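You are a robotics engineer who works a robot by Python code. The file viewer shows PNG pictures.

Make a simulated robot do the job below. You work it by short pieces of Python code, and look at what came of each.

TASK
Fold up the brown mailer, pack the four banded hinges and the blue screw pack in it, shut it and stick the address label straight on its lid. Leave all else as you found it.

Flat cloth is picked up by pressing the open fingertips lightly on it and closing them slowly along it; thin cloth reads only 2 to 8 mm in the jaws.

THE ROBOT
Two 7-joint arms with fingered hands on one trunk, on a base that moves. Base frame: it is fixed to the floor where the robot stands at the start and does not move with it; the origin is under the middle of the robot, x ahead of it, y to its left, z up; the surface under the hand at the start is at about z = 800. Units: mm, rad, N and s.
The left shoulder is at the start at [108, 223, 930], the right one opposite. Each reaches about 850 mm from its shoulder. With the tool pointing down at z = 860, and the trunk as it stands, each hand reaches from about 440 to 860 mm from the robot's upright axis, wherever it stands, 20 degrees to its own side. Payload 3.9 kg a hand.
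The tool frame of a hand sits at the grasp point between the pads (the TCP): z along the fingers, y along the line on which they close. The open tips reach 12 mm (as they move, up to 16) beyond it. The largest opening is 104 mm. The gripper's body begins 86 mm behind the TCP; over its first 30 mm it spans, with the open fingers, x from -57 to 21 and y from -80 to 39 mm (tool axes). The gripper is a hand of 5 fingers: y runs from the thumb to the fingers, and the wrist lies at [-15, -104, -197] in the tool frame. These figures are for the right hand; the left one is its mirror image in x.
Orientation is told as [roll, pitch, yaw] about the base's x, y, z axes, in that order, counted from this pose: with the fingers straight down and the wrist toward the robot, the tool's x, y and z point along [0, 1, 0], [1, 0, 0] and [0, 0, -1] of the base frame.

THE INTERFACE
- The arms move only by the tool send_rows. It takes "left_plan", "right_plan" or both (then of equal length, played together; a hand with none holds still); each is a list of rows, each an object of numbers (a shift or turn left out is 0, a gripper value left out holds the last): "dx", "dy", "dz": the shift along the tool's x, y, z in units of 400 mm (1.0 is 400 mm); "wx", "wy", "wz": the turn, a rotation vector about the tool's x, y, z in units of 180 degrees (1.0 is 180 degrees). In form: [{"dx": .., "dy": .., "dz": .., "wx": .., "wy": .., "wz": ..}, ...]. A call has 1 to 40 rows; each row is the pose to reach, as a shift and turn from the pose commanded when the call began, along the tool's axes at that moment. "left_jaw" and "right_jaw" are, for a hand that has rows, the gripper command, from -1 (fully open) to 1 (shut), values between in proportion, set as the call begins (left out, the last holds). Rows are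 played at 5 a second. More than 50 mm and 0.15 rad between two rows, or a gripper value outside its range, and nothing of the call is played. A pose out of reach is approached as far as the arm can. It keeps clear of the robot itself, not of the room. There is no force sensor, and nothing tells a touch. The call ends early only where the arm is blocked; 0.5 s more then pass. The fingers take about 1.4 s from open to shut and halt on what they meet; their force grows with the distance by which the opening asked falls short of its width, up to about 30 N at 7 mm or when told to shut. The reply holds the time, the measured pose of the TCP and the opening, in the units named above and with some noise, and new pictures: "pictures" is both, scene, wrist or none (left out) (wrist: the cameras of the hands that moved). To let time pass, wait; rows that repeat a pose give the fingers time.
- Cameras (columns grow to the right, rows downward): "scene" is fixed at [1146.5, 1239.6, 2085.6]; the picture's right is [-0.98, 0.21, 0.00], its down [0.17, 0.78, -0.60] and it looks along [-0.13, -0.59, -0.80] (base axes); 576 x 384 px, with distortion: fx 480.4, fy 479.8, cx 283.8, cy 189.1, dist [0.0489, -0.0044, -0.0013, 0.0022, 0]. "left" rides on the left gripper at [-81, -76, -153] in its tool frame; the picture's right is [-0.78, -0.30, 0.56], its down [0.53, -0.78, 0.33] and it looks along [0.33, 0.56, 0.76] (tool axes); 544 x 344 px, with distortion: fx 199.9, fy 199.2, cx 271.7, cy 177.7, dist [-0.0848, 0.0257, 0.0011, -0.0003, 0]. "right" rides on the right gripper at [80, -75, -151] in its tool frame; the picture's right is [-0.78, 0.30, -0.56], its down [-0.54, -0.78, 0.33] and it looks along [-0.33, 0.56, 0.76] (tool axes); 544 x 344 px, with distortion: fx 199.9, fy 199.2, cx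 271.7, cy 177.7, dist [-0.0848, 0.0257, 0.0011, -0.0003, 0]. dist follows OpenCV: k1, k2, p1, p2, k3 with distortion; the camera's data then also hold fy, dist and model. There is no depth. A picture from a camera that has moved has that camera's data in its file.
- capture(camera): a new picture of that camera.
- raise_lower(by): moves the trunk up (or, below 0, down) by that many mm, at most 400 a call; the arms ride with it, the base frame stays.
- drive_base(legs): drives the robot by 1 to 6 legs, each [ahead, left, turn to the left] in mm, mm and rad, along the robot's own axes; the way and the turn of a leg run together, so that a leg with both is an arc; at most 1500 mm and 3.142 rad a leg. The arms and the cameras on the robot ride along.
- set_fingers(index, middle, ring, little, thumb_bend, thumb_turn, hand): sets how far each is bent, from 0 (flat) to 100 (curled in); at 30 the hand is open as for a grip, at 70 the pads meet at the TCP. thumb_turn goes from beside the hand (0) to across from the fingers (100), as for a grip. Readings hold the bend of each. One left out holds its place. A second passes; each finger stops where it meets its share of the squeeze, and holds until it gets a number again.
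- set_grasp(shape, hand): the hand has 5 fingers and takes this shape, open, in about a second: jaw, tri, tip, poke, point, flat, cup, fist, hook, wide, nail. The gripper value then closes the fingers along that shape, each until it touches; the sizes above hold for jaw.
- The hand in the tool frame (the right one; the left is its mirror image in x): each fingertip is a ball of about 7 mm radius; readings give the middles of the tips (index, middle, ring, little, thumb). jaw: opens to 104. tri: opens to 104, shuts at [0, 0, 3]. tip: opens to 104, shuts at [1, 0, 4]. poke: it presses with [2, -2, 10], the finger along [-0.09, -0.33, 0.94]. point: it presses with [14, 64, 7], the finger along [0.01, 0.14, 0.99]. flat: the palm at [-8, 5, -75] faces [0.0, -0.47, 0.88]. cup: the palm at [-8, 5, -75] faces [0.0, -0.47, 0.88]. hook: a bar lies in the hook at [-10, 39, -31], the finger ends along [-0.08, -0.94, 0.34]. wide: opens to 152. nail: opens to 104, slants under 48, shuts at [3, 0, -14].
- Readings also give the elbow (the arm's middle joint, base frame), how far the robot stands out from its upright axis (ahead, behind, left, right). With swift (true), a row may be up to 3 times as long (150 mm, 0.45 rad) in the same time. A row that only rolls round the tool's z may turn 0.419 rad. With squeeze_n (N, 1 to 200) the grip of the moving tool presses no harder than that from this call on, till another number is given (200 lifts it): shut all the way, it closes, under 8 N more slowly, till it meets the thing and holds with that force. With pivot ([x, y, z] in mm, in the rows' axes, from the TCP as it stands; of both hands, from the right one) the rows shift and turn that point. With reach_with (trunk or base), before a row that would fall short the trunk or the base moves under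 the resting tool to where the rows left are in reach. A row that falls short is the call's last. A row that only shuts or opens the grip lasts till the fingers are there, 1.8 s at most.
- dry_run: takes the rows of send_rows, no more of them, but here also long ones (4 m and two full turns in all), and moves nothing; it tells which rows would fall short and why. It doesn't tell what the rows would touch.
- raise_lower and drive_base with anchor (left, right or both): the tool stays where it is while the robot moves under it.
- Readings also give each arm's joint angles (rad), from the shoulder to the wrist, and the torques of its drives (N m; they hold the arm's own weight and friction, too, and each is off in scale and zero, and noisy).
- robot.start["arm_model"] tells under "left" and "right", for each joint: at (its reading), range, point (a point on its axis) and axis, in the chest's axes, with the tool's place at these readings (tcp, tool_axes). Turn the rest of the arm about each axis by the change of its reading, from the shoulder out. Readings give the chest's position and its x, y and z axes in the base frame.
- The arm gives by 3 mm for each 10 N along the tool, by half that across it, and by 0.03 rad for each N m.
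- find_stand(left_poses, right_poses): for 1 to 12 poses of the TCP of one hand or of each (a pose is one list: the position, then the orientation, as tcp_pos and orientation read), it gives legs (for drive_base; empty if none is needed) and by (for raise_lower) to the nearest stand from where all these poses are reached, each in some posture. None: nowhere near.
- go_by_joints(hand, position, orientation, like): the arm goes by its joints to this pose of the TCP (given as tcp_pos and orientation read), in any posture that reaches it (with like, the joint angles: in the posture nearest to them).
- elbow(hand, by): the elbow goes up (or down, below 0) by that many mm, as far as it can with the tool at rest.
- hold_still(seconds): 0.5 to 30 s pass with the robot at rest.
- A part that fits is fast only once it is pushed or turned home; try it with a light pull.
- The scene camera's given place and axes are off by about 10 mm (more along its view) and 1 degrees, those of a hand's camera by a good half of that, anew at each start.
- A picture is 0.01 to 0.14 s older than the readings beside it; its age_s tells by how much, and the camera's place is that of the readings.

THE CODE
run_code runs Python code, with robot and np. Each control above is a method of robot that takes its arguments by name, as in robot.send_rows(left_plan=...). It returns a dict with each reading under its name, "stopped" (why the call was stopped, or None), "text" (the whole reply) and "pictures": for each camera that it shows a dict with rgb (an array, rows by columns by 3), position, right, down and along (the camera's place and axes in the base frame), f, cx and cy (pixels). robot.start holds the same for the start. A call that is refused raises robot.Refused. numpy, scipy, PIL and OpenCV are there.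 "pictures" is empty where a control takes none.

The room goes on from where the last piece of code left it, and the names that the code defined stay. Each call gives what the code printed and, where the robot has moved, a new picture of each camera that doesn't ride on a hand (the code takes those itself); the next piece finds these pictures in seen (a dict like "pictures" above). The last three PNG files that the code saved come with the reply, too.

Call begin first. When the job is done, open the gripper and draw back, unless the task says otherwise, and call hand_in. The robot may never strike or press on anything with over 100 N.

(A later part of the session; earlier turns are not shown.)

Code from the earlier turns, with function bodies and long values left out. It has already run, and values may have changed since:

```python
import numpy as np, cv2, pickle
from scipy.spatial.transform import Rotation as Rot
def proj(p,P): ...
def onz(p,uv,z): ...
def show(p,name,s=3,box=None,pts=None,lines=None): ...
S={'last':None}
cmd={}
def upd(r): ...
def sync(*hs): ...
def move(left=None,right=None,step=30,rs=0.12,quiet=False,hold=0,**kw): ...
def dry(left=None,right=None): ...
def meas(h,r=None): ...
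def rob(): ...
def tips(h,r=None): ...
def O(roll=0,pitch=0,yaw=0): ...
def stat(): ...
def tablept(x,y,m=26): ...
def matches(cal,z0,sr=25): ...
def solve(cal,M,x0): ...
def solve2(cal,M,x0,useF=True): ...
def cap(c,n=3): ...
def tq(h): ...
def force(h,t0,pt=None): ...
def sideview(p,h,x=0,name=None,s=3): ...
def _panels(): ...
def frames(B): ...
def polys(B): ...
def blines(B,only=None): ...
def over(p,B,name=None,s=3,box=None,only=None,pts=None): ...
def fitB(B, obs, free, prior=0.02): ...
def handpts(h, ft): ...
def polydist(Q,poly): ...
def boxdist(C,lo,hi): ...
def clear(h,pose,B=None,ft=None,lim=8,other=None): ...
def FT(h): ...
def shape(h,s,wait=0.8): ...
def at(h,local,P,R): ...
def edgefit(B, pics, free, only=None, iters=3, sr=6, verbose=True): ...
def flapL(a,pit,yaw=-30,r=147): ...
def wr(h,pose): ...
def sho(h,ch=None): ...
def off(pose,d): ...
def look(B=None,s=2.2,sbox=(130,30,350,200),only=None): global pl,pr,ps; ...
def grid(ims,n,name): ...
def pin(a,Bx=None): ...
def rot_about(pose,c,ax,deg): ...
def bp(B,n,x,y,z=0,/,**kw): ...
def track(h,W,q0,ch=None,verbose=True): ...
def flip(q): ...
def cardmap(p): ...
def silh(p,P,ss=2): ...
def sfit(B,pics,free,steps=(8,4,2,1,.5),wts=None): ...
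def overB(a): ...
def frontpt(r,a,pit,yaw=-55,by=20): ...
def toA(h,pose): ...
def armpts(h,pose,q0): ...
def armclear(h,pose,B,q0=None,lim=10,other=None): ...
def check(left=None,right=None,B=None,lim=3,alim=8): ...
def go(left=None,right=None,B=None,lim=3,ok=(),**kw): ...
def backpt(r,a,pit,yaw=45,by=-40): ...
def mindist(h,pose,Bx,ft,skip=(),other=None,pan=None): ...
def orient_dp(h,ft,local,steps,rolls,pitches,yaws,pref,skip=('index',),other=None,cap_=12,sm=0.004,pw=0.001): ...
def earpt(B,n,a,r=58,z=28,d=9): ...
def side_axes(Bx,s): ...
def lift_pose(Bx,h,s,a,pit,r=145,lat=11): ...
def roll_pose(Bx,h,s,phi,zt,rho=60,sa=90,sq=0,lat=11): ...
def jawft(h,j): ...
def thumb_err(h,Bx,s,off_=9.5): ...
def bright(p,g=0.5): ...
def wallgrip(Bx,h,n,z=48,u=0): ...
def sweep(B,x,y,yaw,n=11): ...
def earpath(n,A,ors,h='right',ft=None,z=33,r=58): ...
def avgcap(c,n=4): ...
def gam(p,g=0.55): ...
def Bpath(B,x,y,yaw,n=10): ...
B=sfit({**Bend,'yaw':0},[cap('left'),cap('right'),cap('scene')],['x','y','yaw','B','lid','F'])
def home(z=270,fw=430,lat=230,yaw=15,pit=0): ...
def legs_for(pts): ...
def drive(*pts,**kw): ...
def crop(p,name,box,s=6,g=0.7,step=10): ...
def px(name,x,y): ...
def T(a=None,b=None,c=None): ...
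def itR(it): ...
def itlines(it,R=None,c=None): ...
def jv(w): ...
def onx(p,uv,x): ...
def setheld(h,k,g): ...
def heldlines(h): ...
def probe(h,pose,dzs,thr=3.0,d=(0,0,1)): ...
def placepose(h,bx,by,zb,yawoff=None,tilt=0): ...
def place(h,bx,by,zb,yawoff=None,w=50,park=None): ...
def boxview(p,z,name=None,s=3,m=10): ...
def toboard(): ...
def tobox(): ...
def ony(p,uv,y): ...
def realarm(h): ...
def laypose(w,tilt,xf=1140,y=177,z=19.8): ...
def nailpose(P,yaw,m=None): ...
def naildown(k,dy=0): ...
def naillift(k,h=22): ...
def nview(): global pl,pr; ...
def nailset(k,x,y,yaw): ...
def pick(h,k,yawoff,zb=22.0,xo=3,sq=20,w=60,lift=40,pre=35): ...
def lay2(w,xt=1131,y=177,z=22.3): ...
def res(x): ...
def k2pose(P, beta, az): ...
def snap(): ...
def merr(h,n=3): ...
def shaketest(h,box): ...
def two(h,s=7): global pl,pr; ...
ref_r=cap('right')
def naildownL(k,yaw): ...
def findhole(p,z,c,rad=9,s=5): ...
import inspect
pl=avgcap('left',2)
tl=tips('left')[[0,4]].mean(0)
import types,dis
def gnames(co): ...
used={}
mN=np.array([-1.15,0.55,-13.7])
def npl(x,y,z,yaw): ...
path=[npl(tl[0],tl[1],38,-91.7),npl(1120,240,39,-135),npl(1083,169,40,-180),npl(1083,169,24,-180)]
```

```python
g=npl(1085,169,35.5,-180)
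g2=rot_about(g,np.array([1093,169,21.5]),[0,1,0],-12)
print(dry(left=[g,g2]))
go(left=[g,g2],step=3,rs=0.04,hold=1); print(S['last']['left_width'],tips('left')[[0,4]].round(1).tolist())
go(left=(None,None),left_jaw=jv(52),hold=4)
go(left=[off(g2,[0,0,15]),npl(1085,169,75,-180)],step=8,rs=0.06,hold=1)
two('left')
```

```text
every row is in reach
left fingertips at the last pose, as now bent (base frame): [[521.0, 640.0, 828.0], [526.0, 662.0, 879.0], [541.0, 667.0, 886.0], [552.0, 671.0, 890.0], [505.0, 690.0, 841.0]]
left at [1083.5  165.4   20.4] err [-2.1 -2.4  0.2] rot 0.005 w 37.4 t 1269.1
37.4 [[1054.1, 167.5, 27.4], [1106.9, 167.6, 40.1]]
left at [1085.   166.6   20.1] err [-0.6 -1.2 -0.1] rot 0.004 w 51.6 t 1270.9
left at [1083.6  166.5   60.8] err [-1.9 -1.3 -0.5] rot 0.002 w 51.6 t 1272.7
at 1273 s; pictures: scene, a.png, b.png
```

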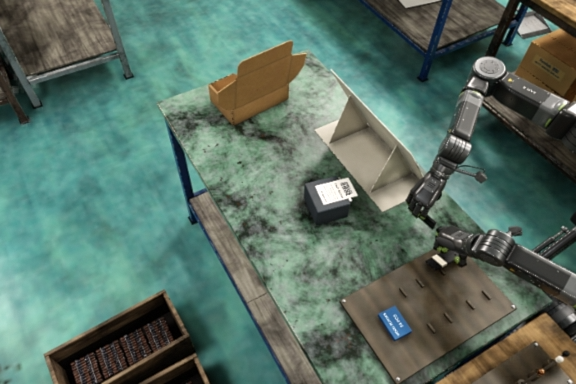

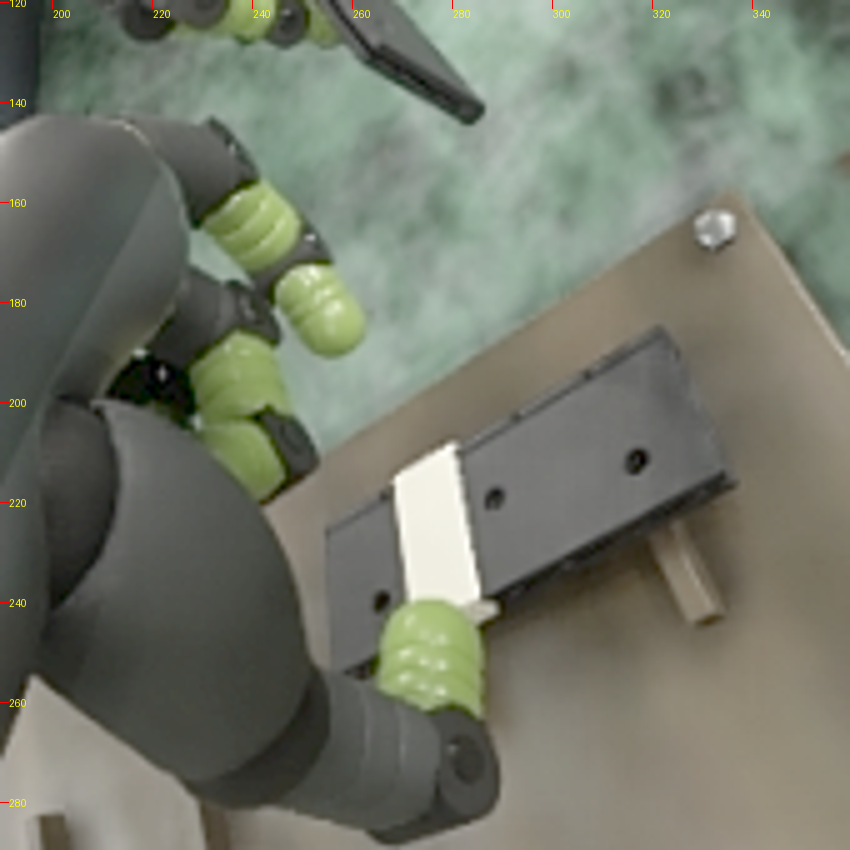

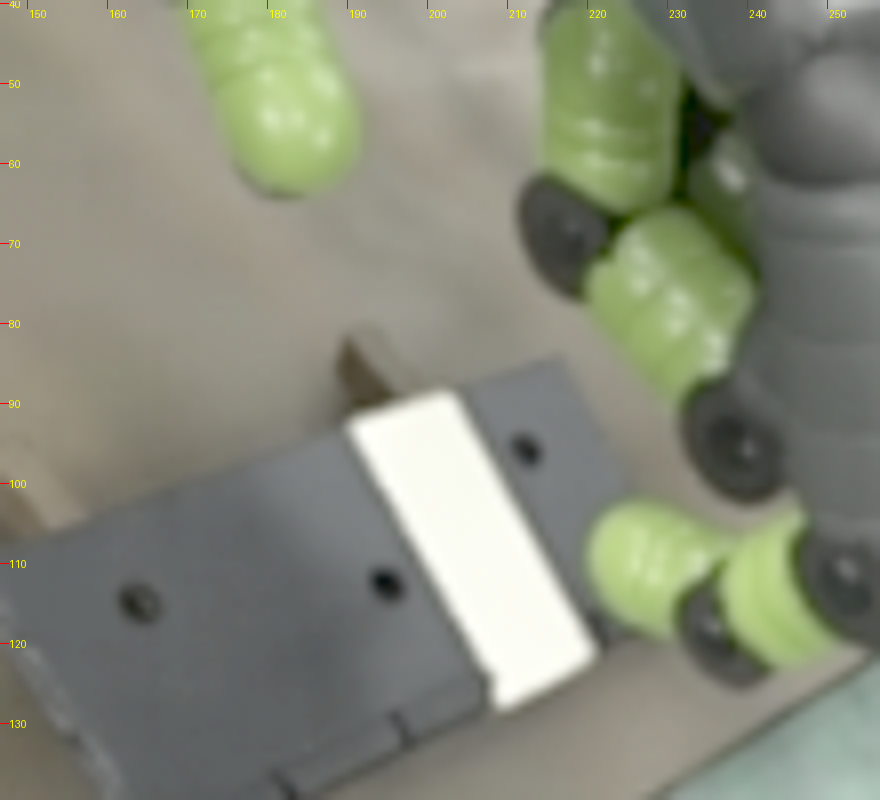

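```python
for a_,b_ in (((637,460),(140,604)),((494,498),(388,584)),((381,601),(527,450)),((457,443),(497,710)),((395,477),(598,657)),((482,598),(348,425))):
    print(T(a_,b_)[1])
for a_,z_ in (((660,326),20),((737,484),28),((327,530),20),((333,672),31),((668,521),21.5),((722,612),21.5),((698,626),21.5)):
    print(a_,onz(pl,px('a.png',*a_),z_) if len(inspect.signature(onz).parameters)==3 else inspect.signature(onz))
```

```text
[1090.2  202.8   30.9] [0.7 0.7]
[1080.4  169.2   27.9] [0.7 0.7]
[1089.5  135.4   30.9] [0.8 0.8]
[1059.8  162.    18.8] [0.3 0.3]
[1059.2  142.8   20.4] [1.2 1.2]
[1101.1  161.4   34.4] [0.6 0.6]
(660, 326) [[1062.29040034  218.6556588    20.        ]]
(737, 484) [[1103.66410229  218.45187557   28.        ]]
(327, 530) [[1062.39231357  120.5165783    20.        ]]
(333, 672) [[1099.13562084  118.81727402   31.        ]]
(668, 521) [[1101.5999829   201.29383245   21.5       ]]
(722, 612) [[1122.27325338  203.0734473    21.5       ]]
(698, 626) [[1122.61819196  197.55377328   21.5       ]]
at 1273 s; pictures: none, as the robot has not moved
```

```python
go(right=off(cmd['right'],[-15,-30,0]),step=8)
shape('left','jaw'); move(left=(None,None),left_jaw=jv(52),hold=4,quiet=True)
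def standp(w,xf=1050.5,y=177,z=19.8): return at('left',jawft('left',jv(w))[0],[xf,y,z],O(0,0,-180))
g=standp(52)
go(left=[off(g,[0,0,25])],step=8,hold=1); e=merr('left'); print(e, tips('left').round(1).tolist())
eL=-0.8*e*[1,1,0]; g=off(g,eL)
probe('left',g,[12,6,3,1.5,0,-1],thr=3.0)
two('left')
```

```text
right at [927.6 160.4  60.7] err [-2.4  0.4  0.7] rot 0.0 w 1.3 t 1274.2
left at [1084.3  170.3   47.7] err [ 0.3 -0.7 -0.6] rot 0.001 w 52.1 t 1278.9
[-0.02132612 -0.87197155 -0.86666667] [[1050.5, 176.5, 42.6], [1051.2, 158.4, 43.1], [1050.2, 143.0, 47.5], [1047.4, 127.8, 59.6], [1118.1, 170.3, 44.6]]
6 [1082.7  170.9   29.3] [0.7 0.2 1. ] [[1049.4, 177.4, 24.6], [1050.1, 159.3, 25.1], [1117.0, 171.1, 26.6]]
3 [1082.8  169.    26.3] [ 0.5 -0.   0.9] [[1049.5, 175.5, 21.6], [1050.2, 157.4, 22.1], [1117.1, 169.2, 23.6]]
1.5 [1082.5  169.2   24.8] [0.6 0.1 1. ] [[1049.2, 175.7, 20.1], [1049.9, 157.6, 20.6], [1116.8, 169.4, 22.1]]
0 [1082.9  171.    24.3] [ 0.1 -0.3  1.9] [[1049.6, 177.5, 19.7], [1050.3, 159.4, 20.2], [1117.2, 171.3, 21.5]]
-1 [1082.6  170.9   24.2] [ 0.6 -0.2  3.6] [[1049.3, 177.4, 19.6], [1050.0, 159.3, 20.1], [1116.9, 171.2, 21.4]]
at 1285 s; pictures: scene, a.png, b.png
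```

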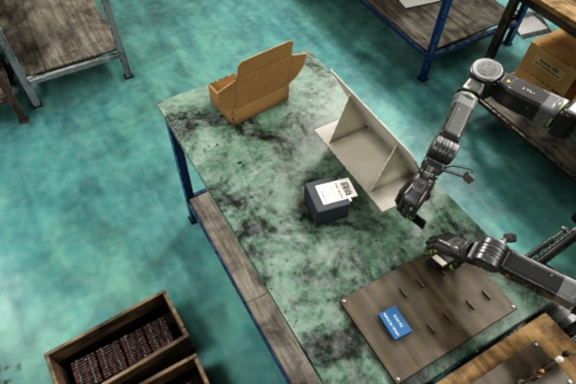

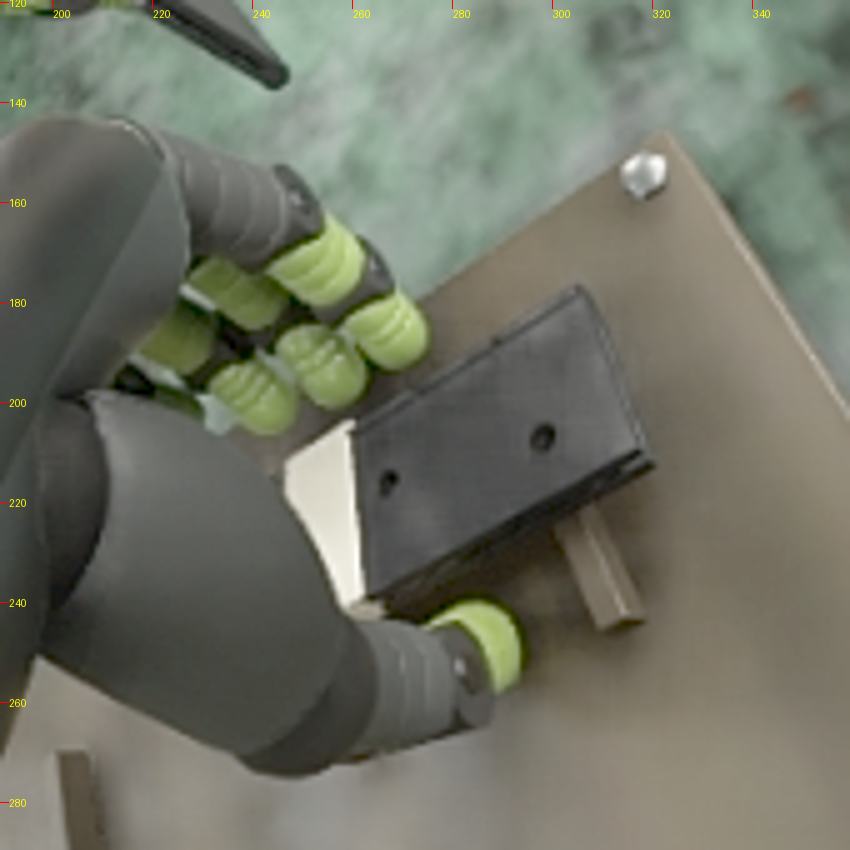

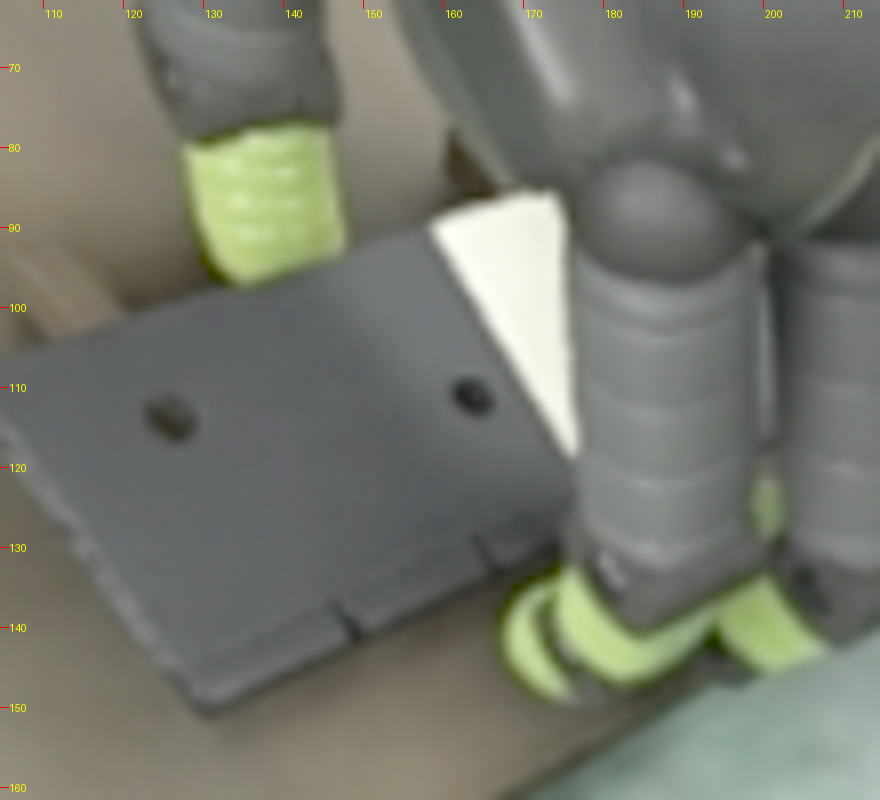

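```python
def standp(w,xf=1052,y=177,z=20.6,tilt=1.2): return off(at('left',jawft('left',jv(w))[0],[xf,y,z],Rot.from_euler('y',tilt,degrees=True).as_matrix()@O(0,0,-180)),eL)
go(left=standp(52),step=2,hold=1)
for w_ in (42,34,26):
    go(left=standp(w_),left_jaw=jv(w_),squeeze_n=12,step=3,hold=2); print(w_,tips('left')[[0,1,4]].round(1).tolist())
two('left')
```

```text
left at [1084.7  170.9   23.2] err [-0.9 -0.8 -0.2] rot 0.004 w 51.4 t 1285.3
left at [1079.2  171.2   23.5] err [-1.4 -0.5 -0. ] rot 0.004 w 33.5 t 1286.6
42 [[1057.4, 176.7, 21.1], [1054.7, 159.7, 21.7], [1099.1, 171.2, 21.3]]
left at [1077.3  170.6   23.8] err [ 0.7 -1.1  0.2] rot 0.006 w 33.3 t 1287.6
34 [[1055.5, 176.2, 21.3], [1054.3, 159.9, 21.1], [1098.0, 170.4, 21.6]]
left at [1070.5  170.2   24.6] err [-2.1 -1.5  0.9] rot 0.006 w 20.7 t 1288.9
26 [[1054.6, 175.9, 22.5], [1052.8, 158.9, 22.1], [1083.2, 169.9, 21.9]]
at 1289 s; pictures: scene, a.png, b.png
```

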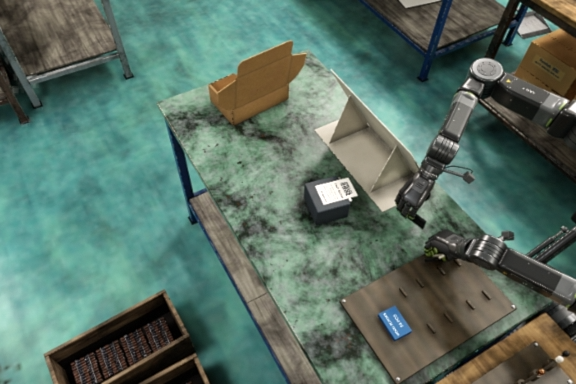

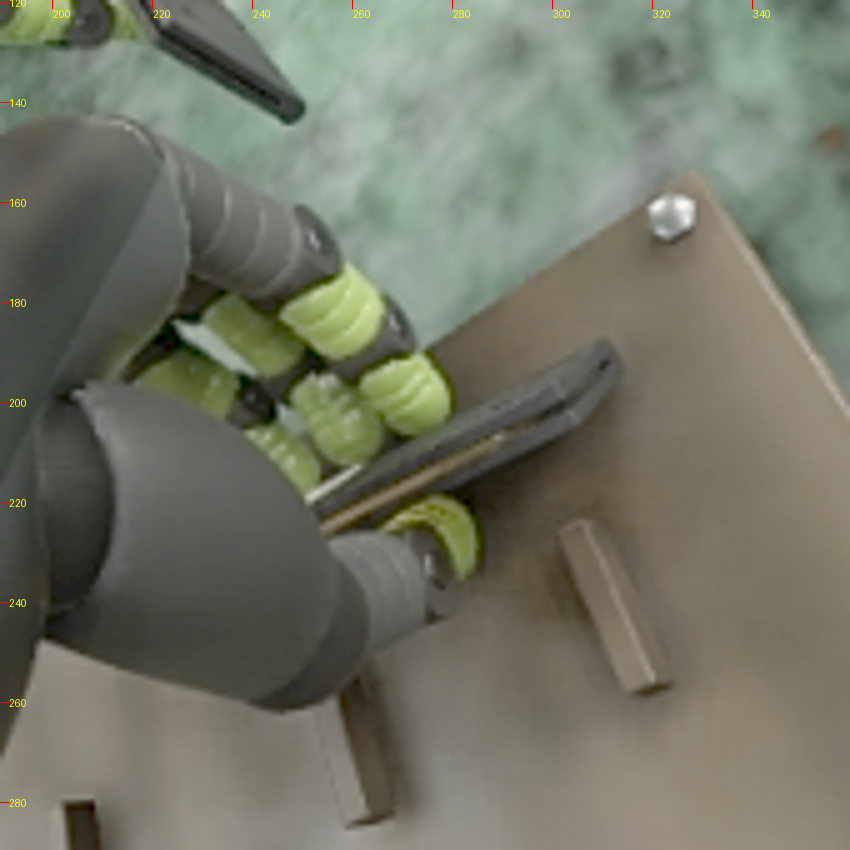

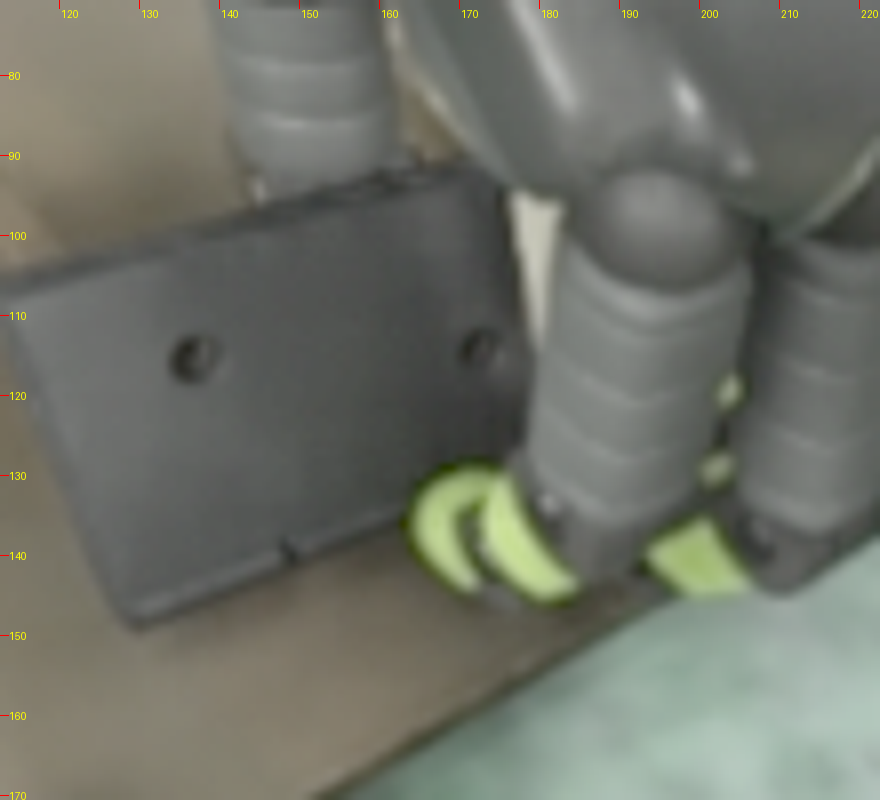

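```python
for w_ in (18,11):
    go(left=standp(w_),left_jaw=jv(w_),squeeze_n=12,step=3,hold=2); print(w_,tips('left')[[0,1,4]].round(1).tolist())
two('left')
```

```text
left at [1067.8  168.1   23.5] err [-0.8 -3.6 -0.3] rot 0.004 w 16.5 t 1290.2
18 [[1053.4, 173.6, 20.5], [1051.4, 156.8, 19.9], [1080.4, 167.9, 20.8]]
left at [1063.7  169.6   24.3] err [-1.4 -2.1  0.5] rot 0.004 w 11.6 t 1291.7
11 [[1052.9, 175.5, 21.0], [1052.4, 159.4, 20.7], [1071.7, 170.2, 22.7]]
at 1292 s; pictures: scene, a.png, b.png
```

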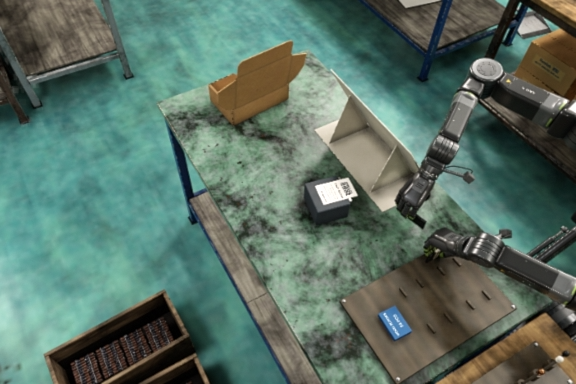

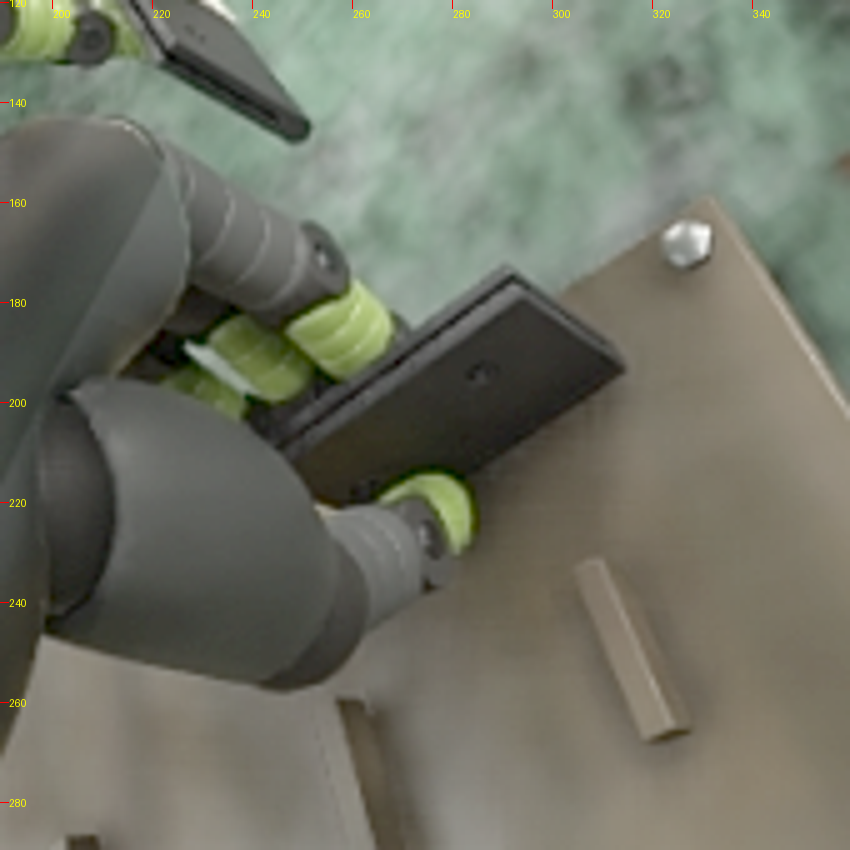

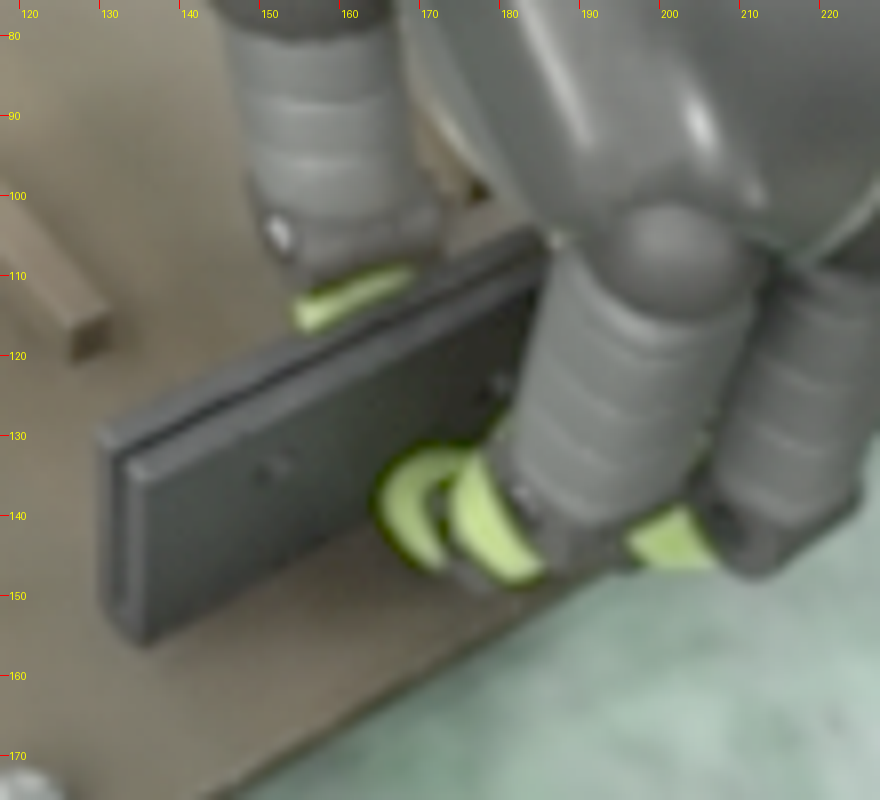

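```python
g=(cmd['left'][0].copy(),O(0,0,-180))
go(left=(None,None),left_jaw=jv(16),hold=3); print(tips('left')[[0,1,4]].round(1).tolist())
go(left=off(g,[-1,0,19]),step=4,hold=1); print(tips('left')[[0,1,4]].round(1).tolist())
go(left=(None,None),left_jaw=1,squeeze_n=25,hold=5); print(tips('left')[[0,1,4]].round(1).tolist())
go(left=off(cmd['left'],[0,0,25]),step=5,hold=2); print(tips('left')[[0,1,4]].round(1).tolist())
two('left')
```

```text
left at [1063.9  169.4   24.3] err [-1.2 -2.3  0.5] rot 0.004 w 13.9 t 1293.0
[[1051.1, 174.8, 20.3], [1050.7, 158.3, 21.2], [1074.0, 169.7, 22.3]]
left at [1062.2  169.2   43.3] err [-1.9 -2.5  0.5] rot 0.004 w 17.1 t 1294.6
[[1047.4, 175.0, 39.4], [1047.1, 157.9, 39.3], [1078.3, 169.3, 40.3]]
left at [1061.3  170.4   42.7] err [-2.8 -1.3 -0.1] rot 0.004 w 3.6 t 1296.4
[[1053.7, 183.2, 38.3], [1054.3, 159.8, 39.1], [1071.1, 173.4, 40.7]]
left at [1062.5  170.6   67.3] err [-1.6 -1.1 -0.5] rot 0.002 w 2.8 t 1298.0
[[1052.7, 177.9, 63.2], [1054.9, 160.7, 64.2], [1070.8, 172.8, 65.7]]
at 1298 s; pictures: scene, a.png, b.png
```

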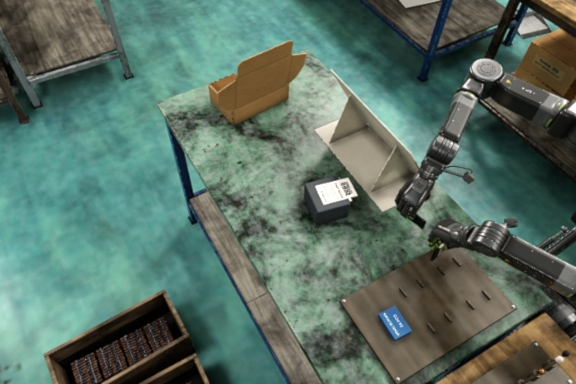

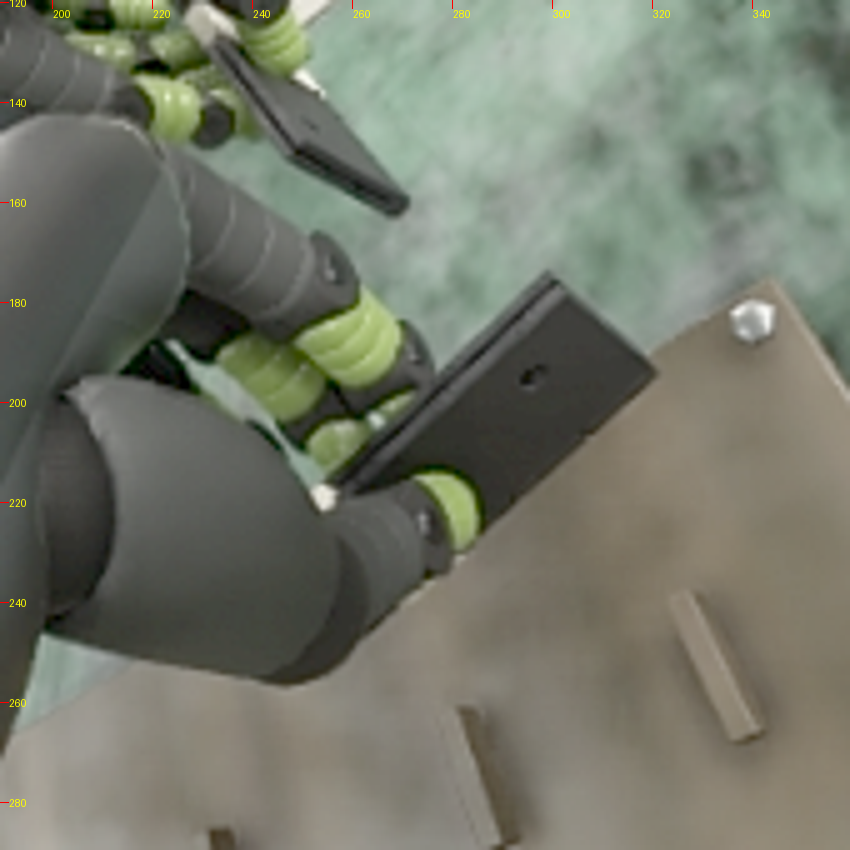

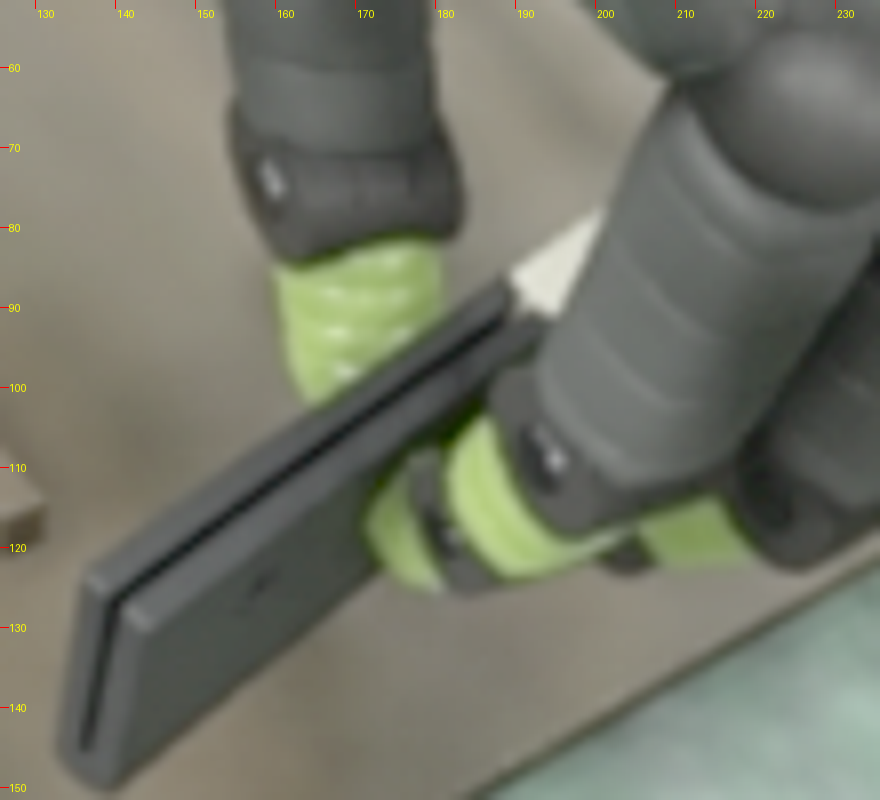

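```python
ref_l=pl; upd(robot.hold_still(seconds=20)); print(S['last']['left_width'],S['last']['right_width'],tips('left')[[0,1,4]].round(1).tolist())
pl=avgcap('left',2); pr=avgcap('right',2)
from PIL import Image
def pair(p,q,box,name,s=4):
    A=show(gam(p,.5),None,s,box); Bq=show(gam(q,.5),None,s,box); I=Image.new('RGB',(A.width*2,A.height)); I.paste(A,(0,0)); I.paste(Bq,(A.width,0)); I.save(name)
pair(ref_l,pl,(220,150,340,260),'a.png',5); pair(ref_r,pr,(204,150,324,260),'b.png',5)
```

```text
2.0 2.5 [[1054.7, 176.6, 63.2], [1055.8, 160.6, 63.6], [1071.3, 171.0, 65.8]]
at 1318 s; pictures: scene, a.png, b.png
```

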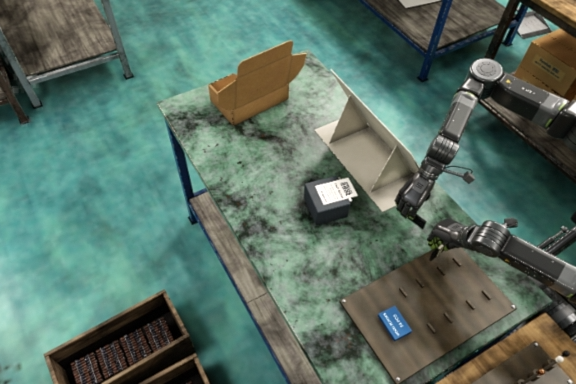

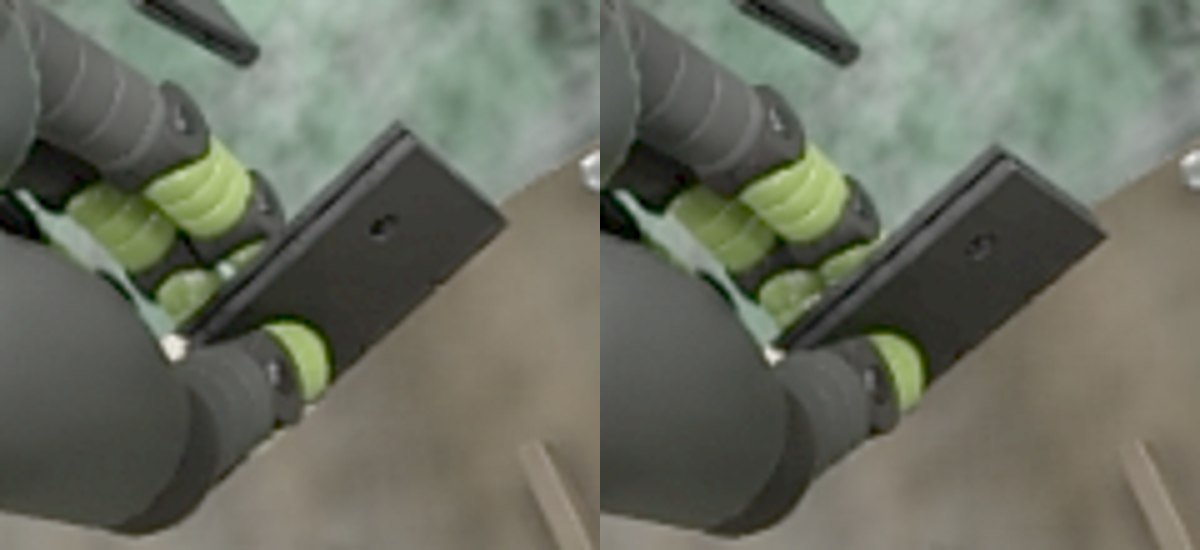

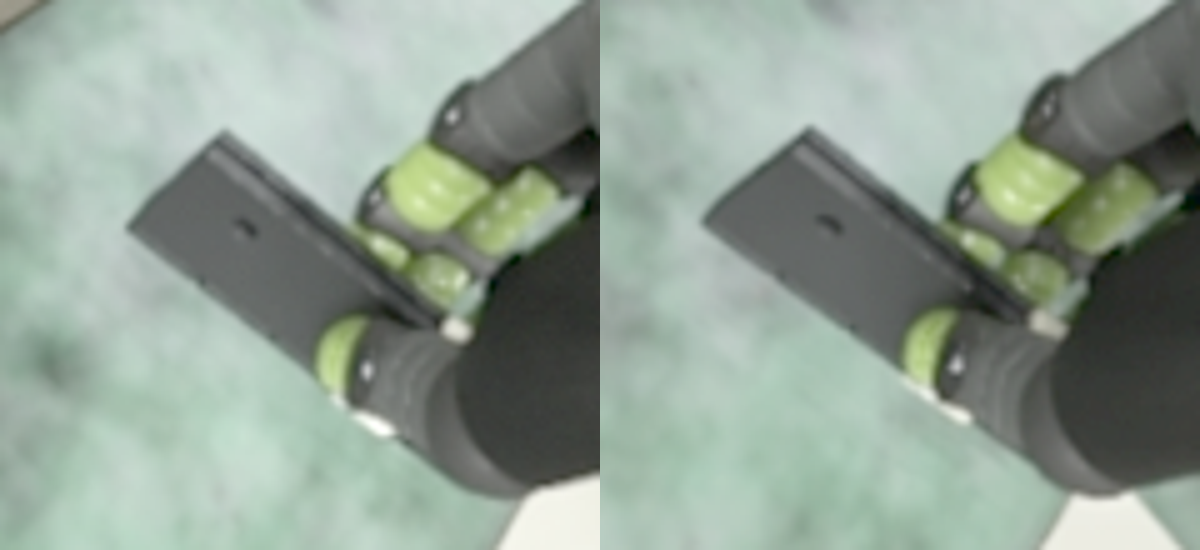

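```python
ref_l2=pl; ref_r2=pr; upd(robot.hold_still(seconds=30)); print(S['last']['left_width'],S['last']['right_width'],tips('left')[[0,1,4]].round(1).tolist())
pl=avgcap('left',2); pr=avgcap('right',2)
pair(ref_l2,pl,(220,150,340,260),'a.png',5); pair(ref_r2,pr,(204,150,324,260),'b.png',5)
u,v=proj(pr,meas('left')[0]); u=int(u);v=int(v); pair(ref_r2,pr,(u-55,v-50,u+55,v+50),'c.png',5)
```

```text
2.4 1.4 [[1054.4, 175.3, 63.8], [1055.2, 159.5, 63.0], [1071.5, 169.2, 65.7]]
at 1348 s; pictures: scene, a.png, b.png, c.png
```

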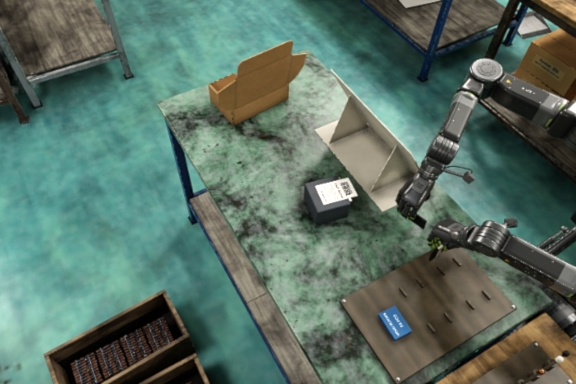

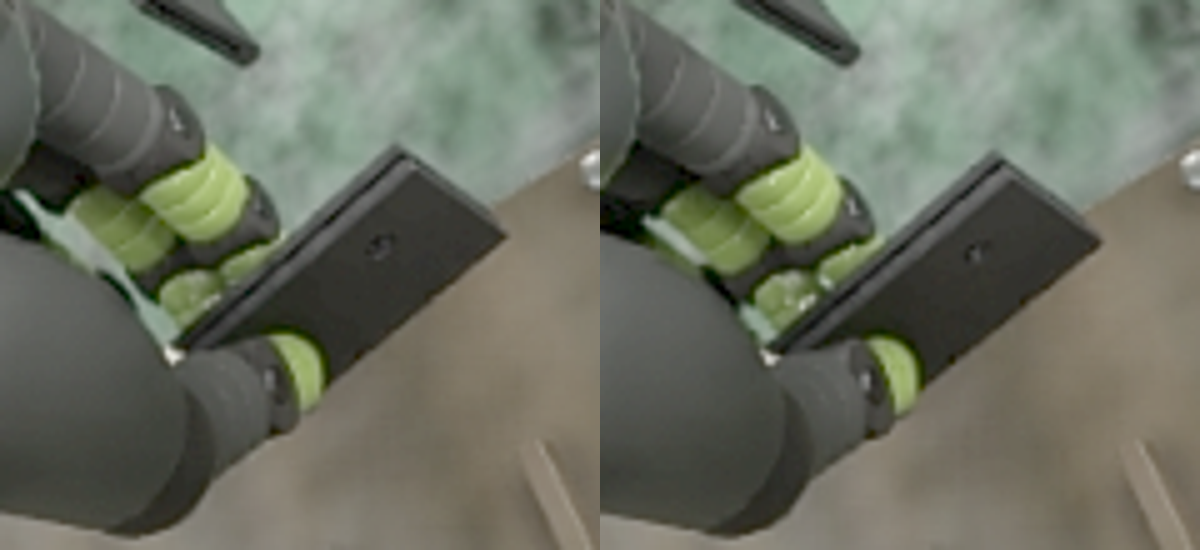

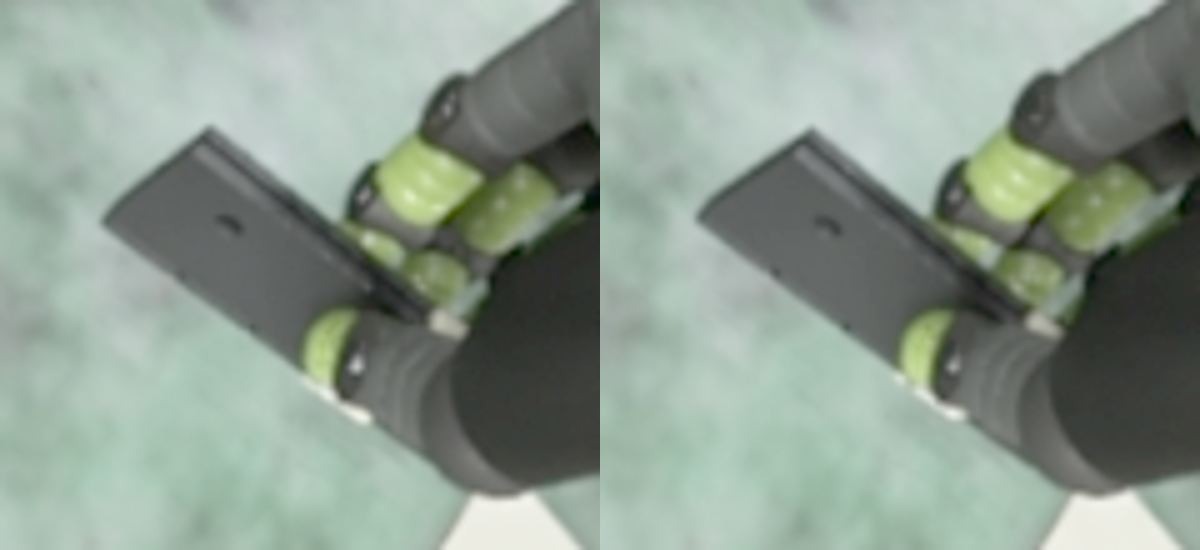

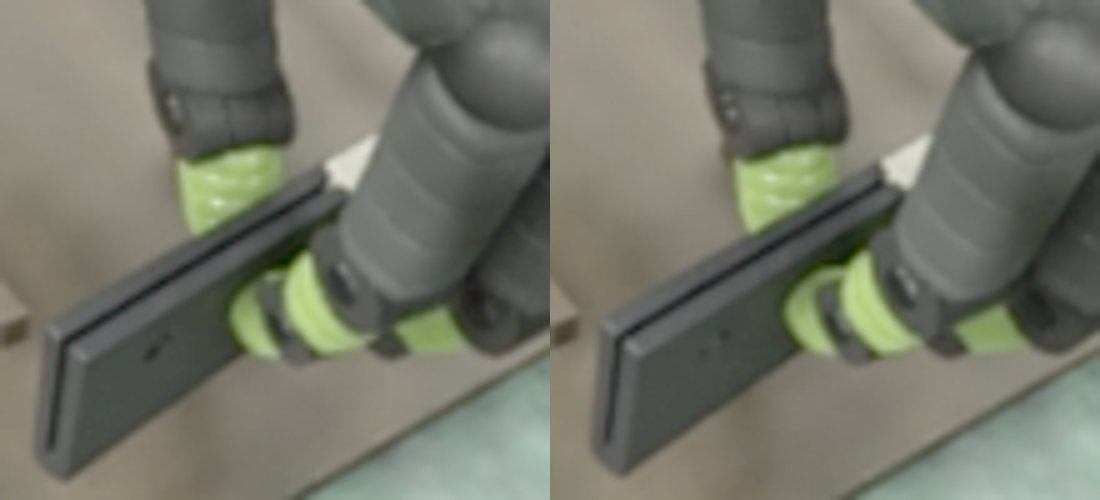

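```python
upd(robot.raise_lower(by=70)); sync(); stat()
go(left=off(cmd['left'],[40,30,70]),right=off(cmd['right'],[30,40,70]),step=15,B=B)
drive((1200,760))
H=home(); print(dry(left=[H['left']],right=[H['right']])); go(left=H['left'],right=H['right'],B=B,step=20,rs=0.08)
pl=avgcap('left',1); pr=avgcap('right',1)
pair(ref_l2,pl,(220,150,340,260),'a.png',5); pair(ref_r2,pr,(204,150,324,260),'b.png',5); stat()
```

```text
left [1062.3  169.8  137. ] [  -0.1   -0.1 -179.8] jaw 2.7 [69.0, 70.0, 71.0, 71.0, 68.0, 100.0] q [1.241, -0.255, -0.941, 0.894, 1.199, -1.312, -0.649] elbow [1398.  349.  271.]
right [927.5 160.8 129.4] [ -0.2  -0.2 -70. ] jaw 2.5 [69.0, 70.0, 71.0, 71.0, 67.0, 100.0] q [1.107, 1.225, -1.077, 1.796, 1.278, -0.983, 0.213] elbow [747. 527. 316.]
robot [1269.168  667.167   -1.571] chest [1268.  682.  372.] tilt -0.003 [-286.0, 106.0] t 1349.4
left at [1102.8  199.8  207.3] err [0.5 0.1 0.3] rot 0.002 w 2.6 t 1351.2
right at [958.  200.8 201.1] err [ 0.6 -0.1  1.7] rot 0.002 w 2.5 t 1351.2
drive None [1200.606  758.194   -1.564] t 1353.1 []
every row is in reach
left fingertips at the last pose, as now bent (base frame): [[264.0, 950.0, 1066.0], [261.0, 966.0, 1066.0], [259.0, 982.0, 1070.0], [259.0, 997.0, 1083.0], [246.0, 954.0, 1068.0]]
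right fingertips at the last pose, as now bent (base frame): [[397.0, 524.0, 1066.0], [404.0, 509.0, 1066.0], [411.0, 494.0, 1070.0], [419.0, 482.0, 1082.0], [385.0, 511.0, 1068.0]]
left at [1434.3  331.3  270.6] err [0.7 1.5 0.6] rot 0.003 w 2.4 t 1358.5
right at [974.8 327.  270.6] err [1.2 0.4 0.6] rot 0.006 w 2.4 t 1358.5
left [1434.3  331.3  270.6] [   0.     0.  -104.8] jaw 2.4 [70.0, 70.0, 70.0, 71.0, 68.0, 100.0] q [1.529, 1.141, -1.124, 2.18, 1.309, -1.428, 0.761] elbow [1715.  585.  369.]
right [974.8 327.  270.6] [ -0.2   0.2 -74.4] jaw 2.4 [68.0, 70.0, 72.0, 72.0, 67.0, 100.0] q [1.365, 1.077, -0.923, 2.171, 1.269, -1.524, 0.728] elbow [697. 568. 348.]
robot [1200.768  758.039   -1.564] chest [1202.  776.  374.] tilt 0.0 [-288.0, 104.0] t 1358.5
at 1359 s; pictures: scene, a.png, b.png
```

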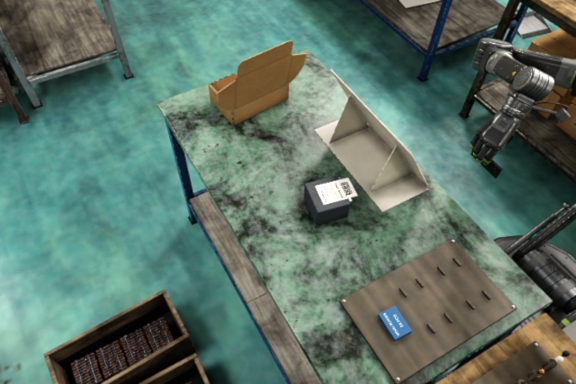

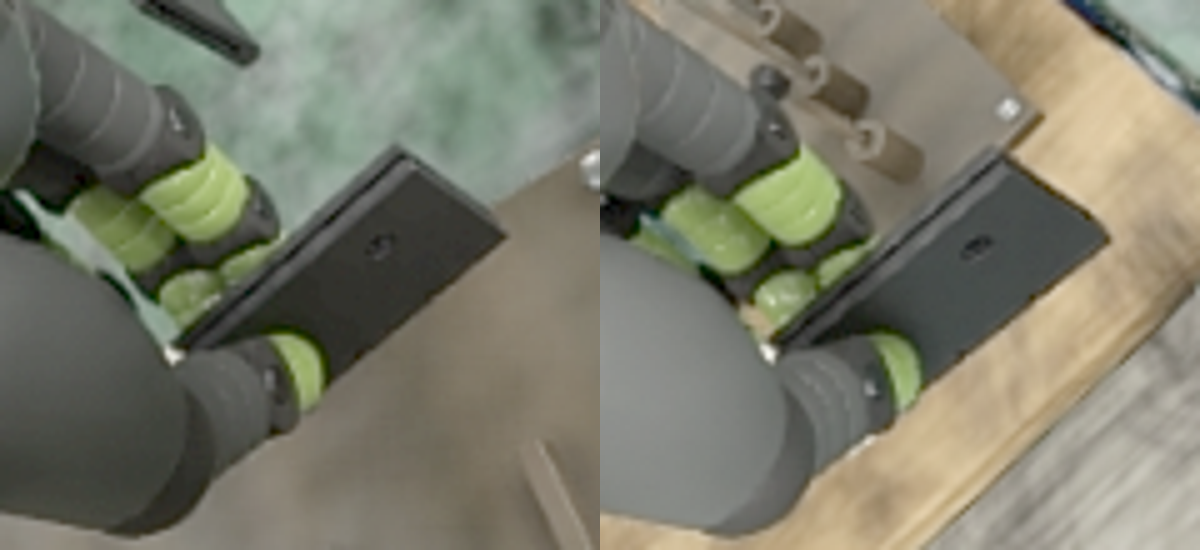

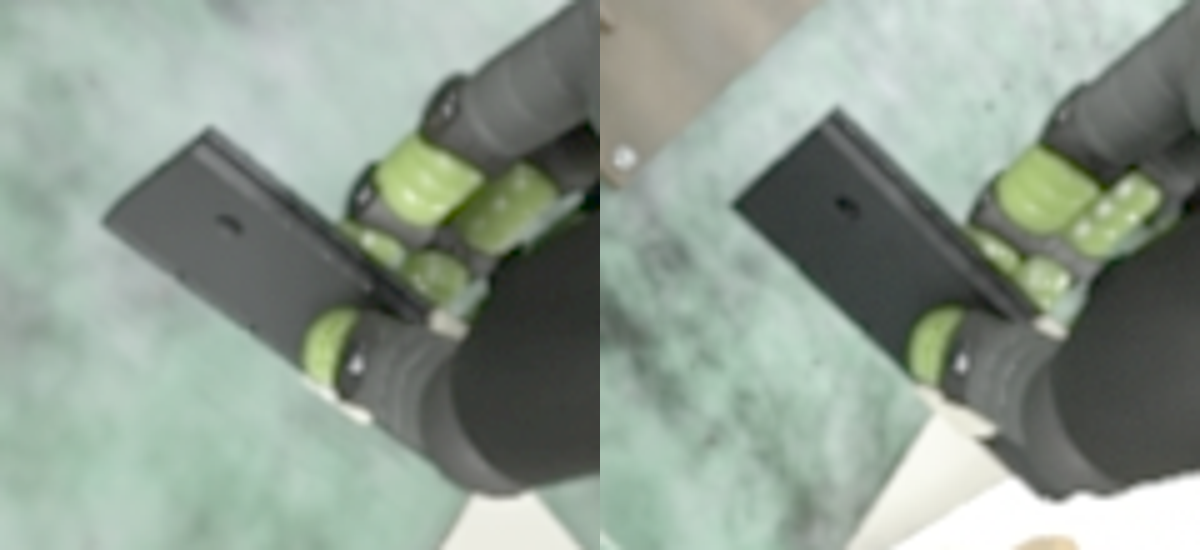

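```python
ref_l3,ref_r3=pl,pr
drive((1150,810),(400,810),(-100,810)); print(S['last']['left_width'],S['last']['right_width'])
pl=avgcap('left',1); pr=avgcap('right',1)
pair(ref_l3,pl,(220,150,340,260),'a.png',5); pair(ref_r3,pr,(204,150,324,260),'b.png',5)
```

```text
drive None [-101.718  821.275   -1.568] t 1366.6 []
2.4 2.5
at 1367 s; pictures: scene, a.png, b.png
```

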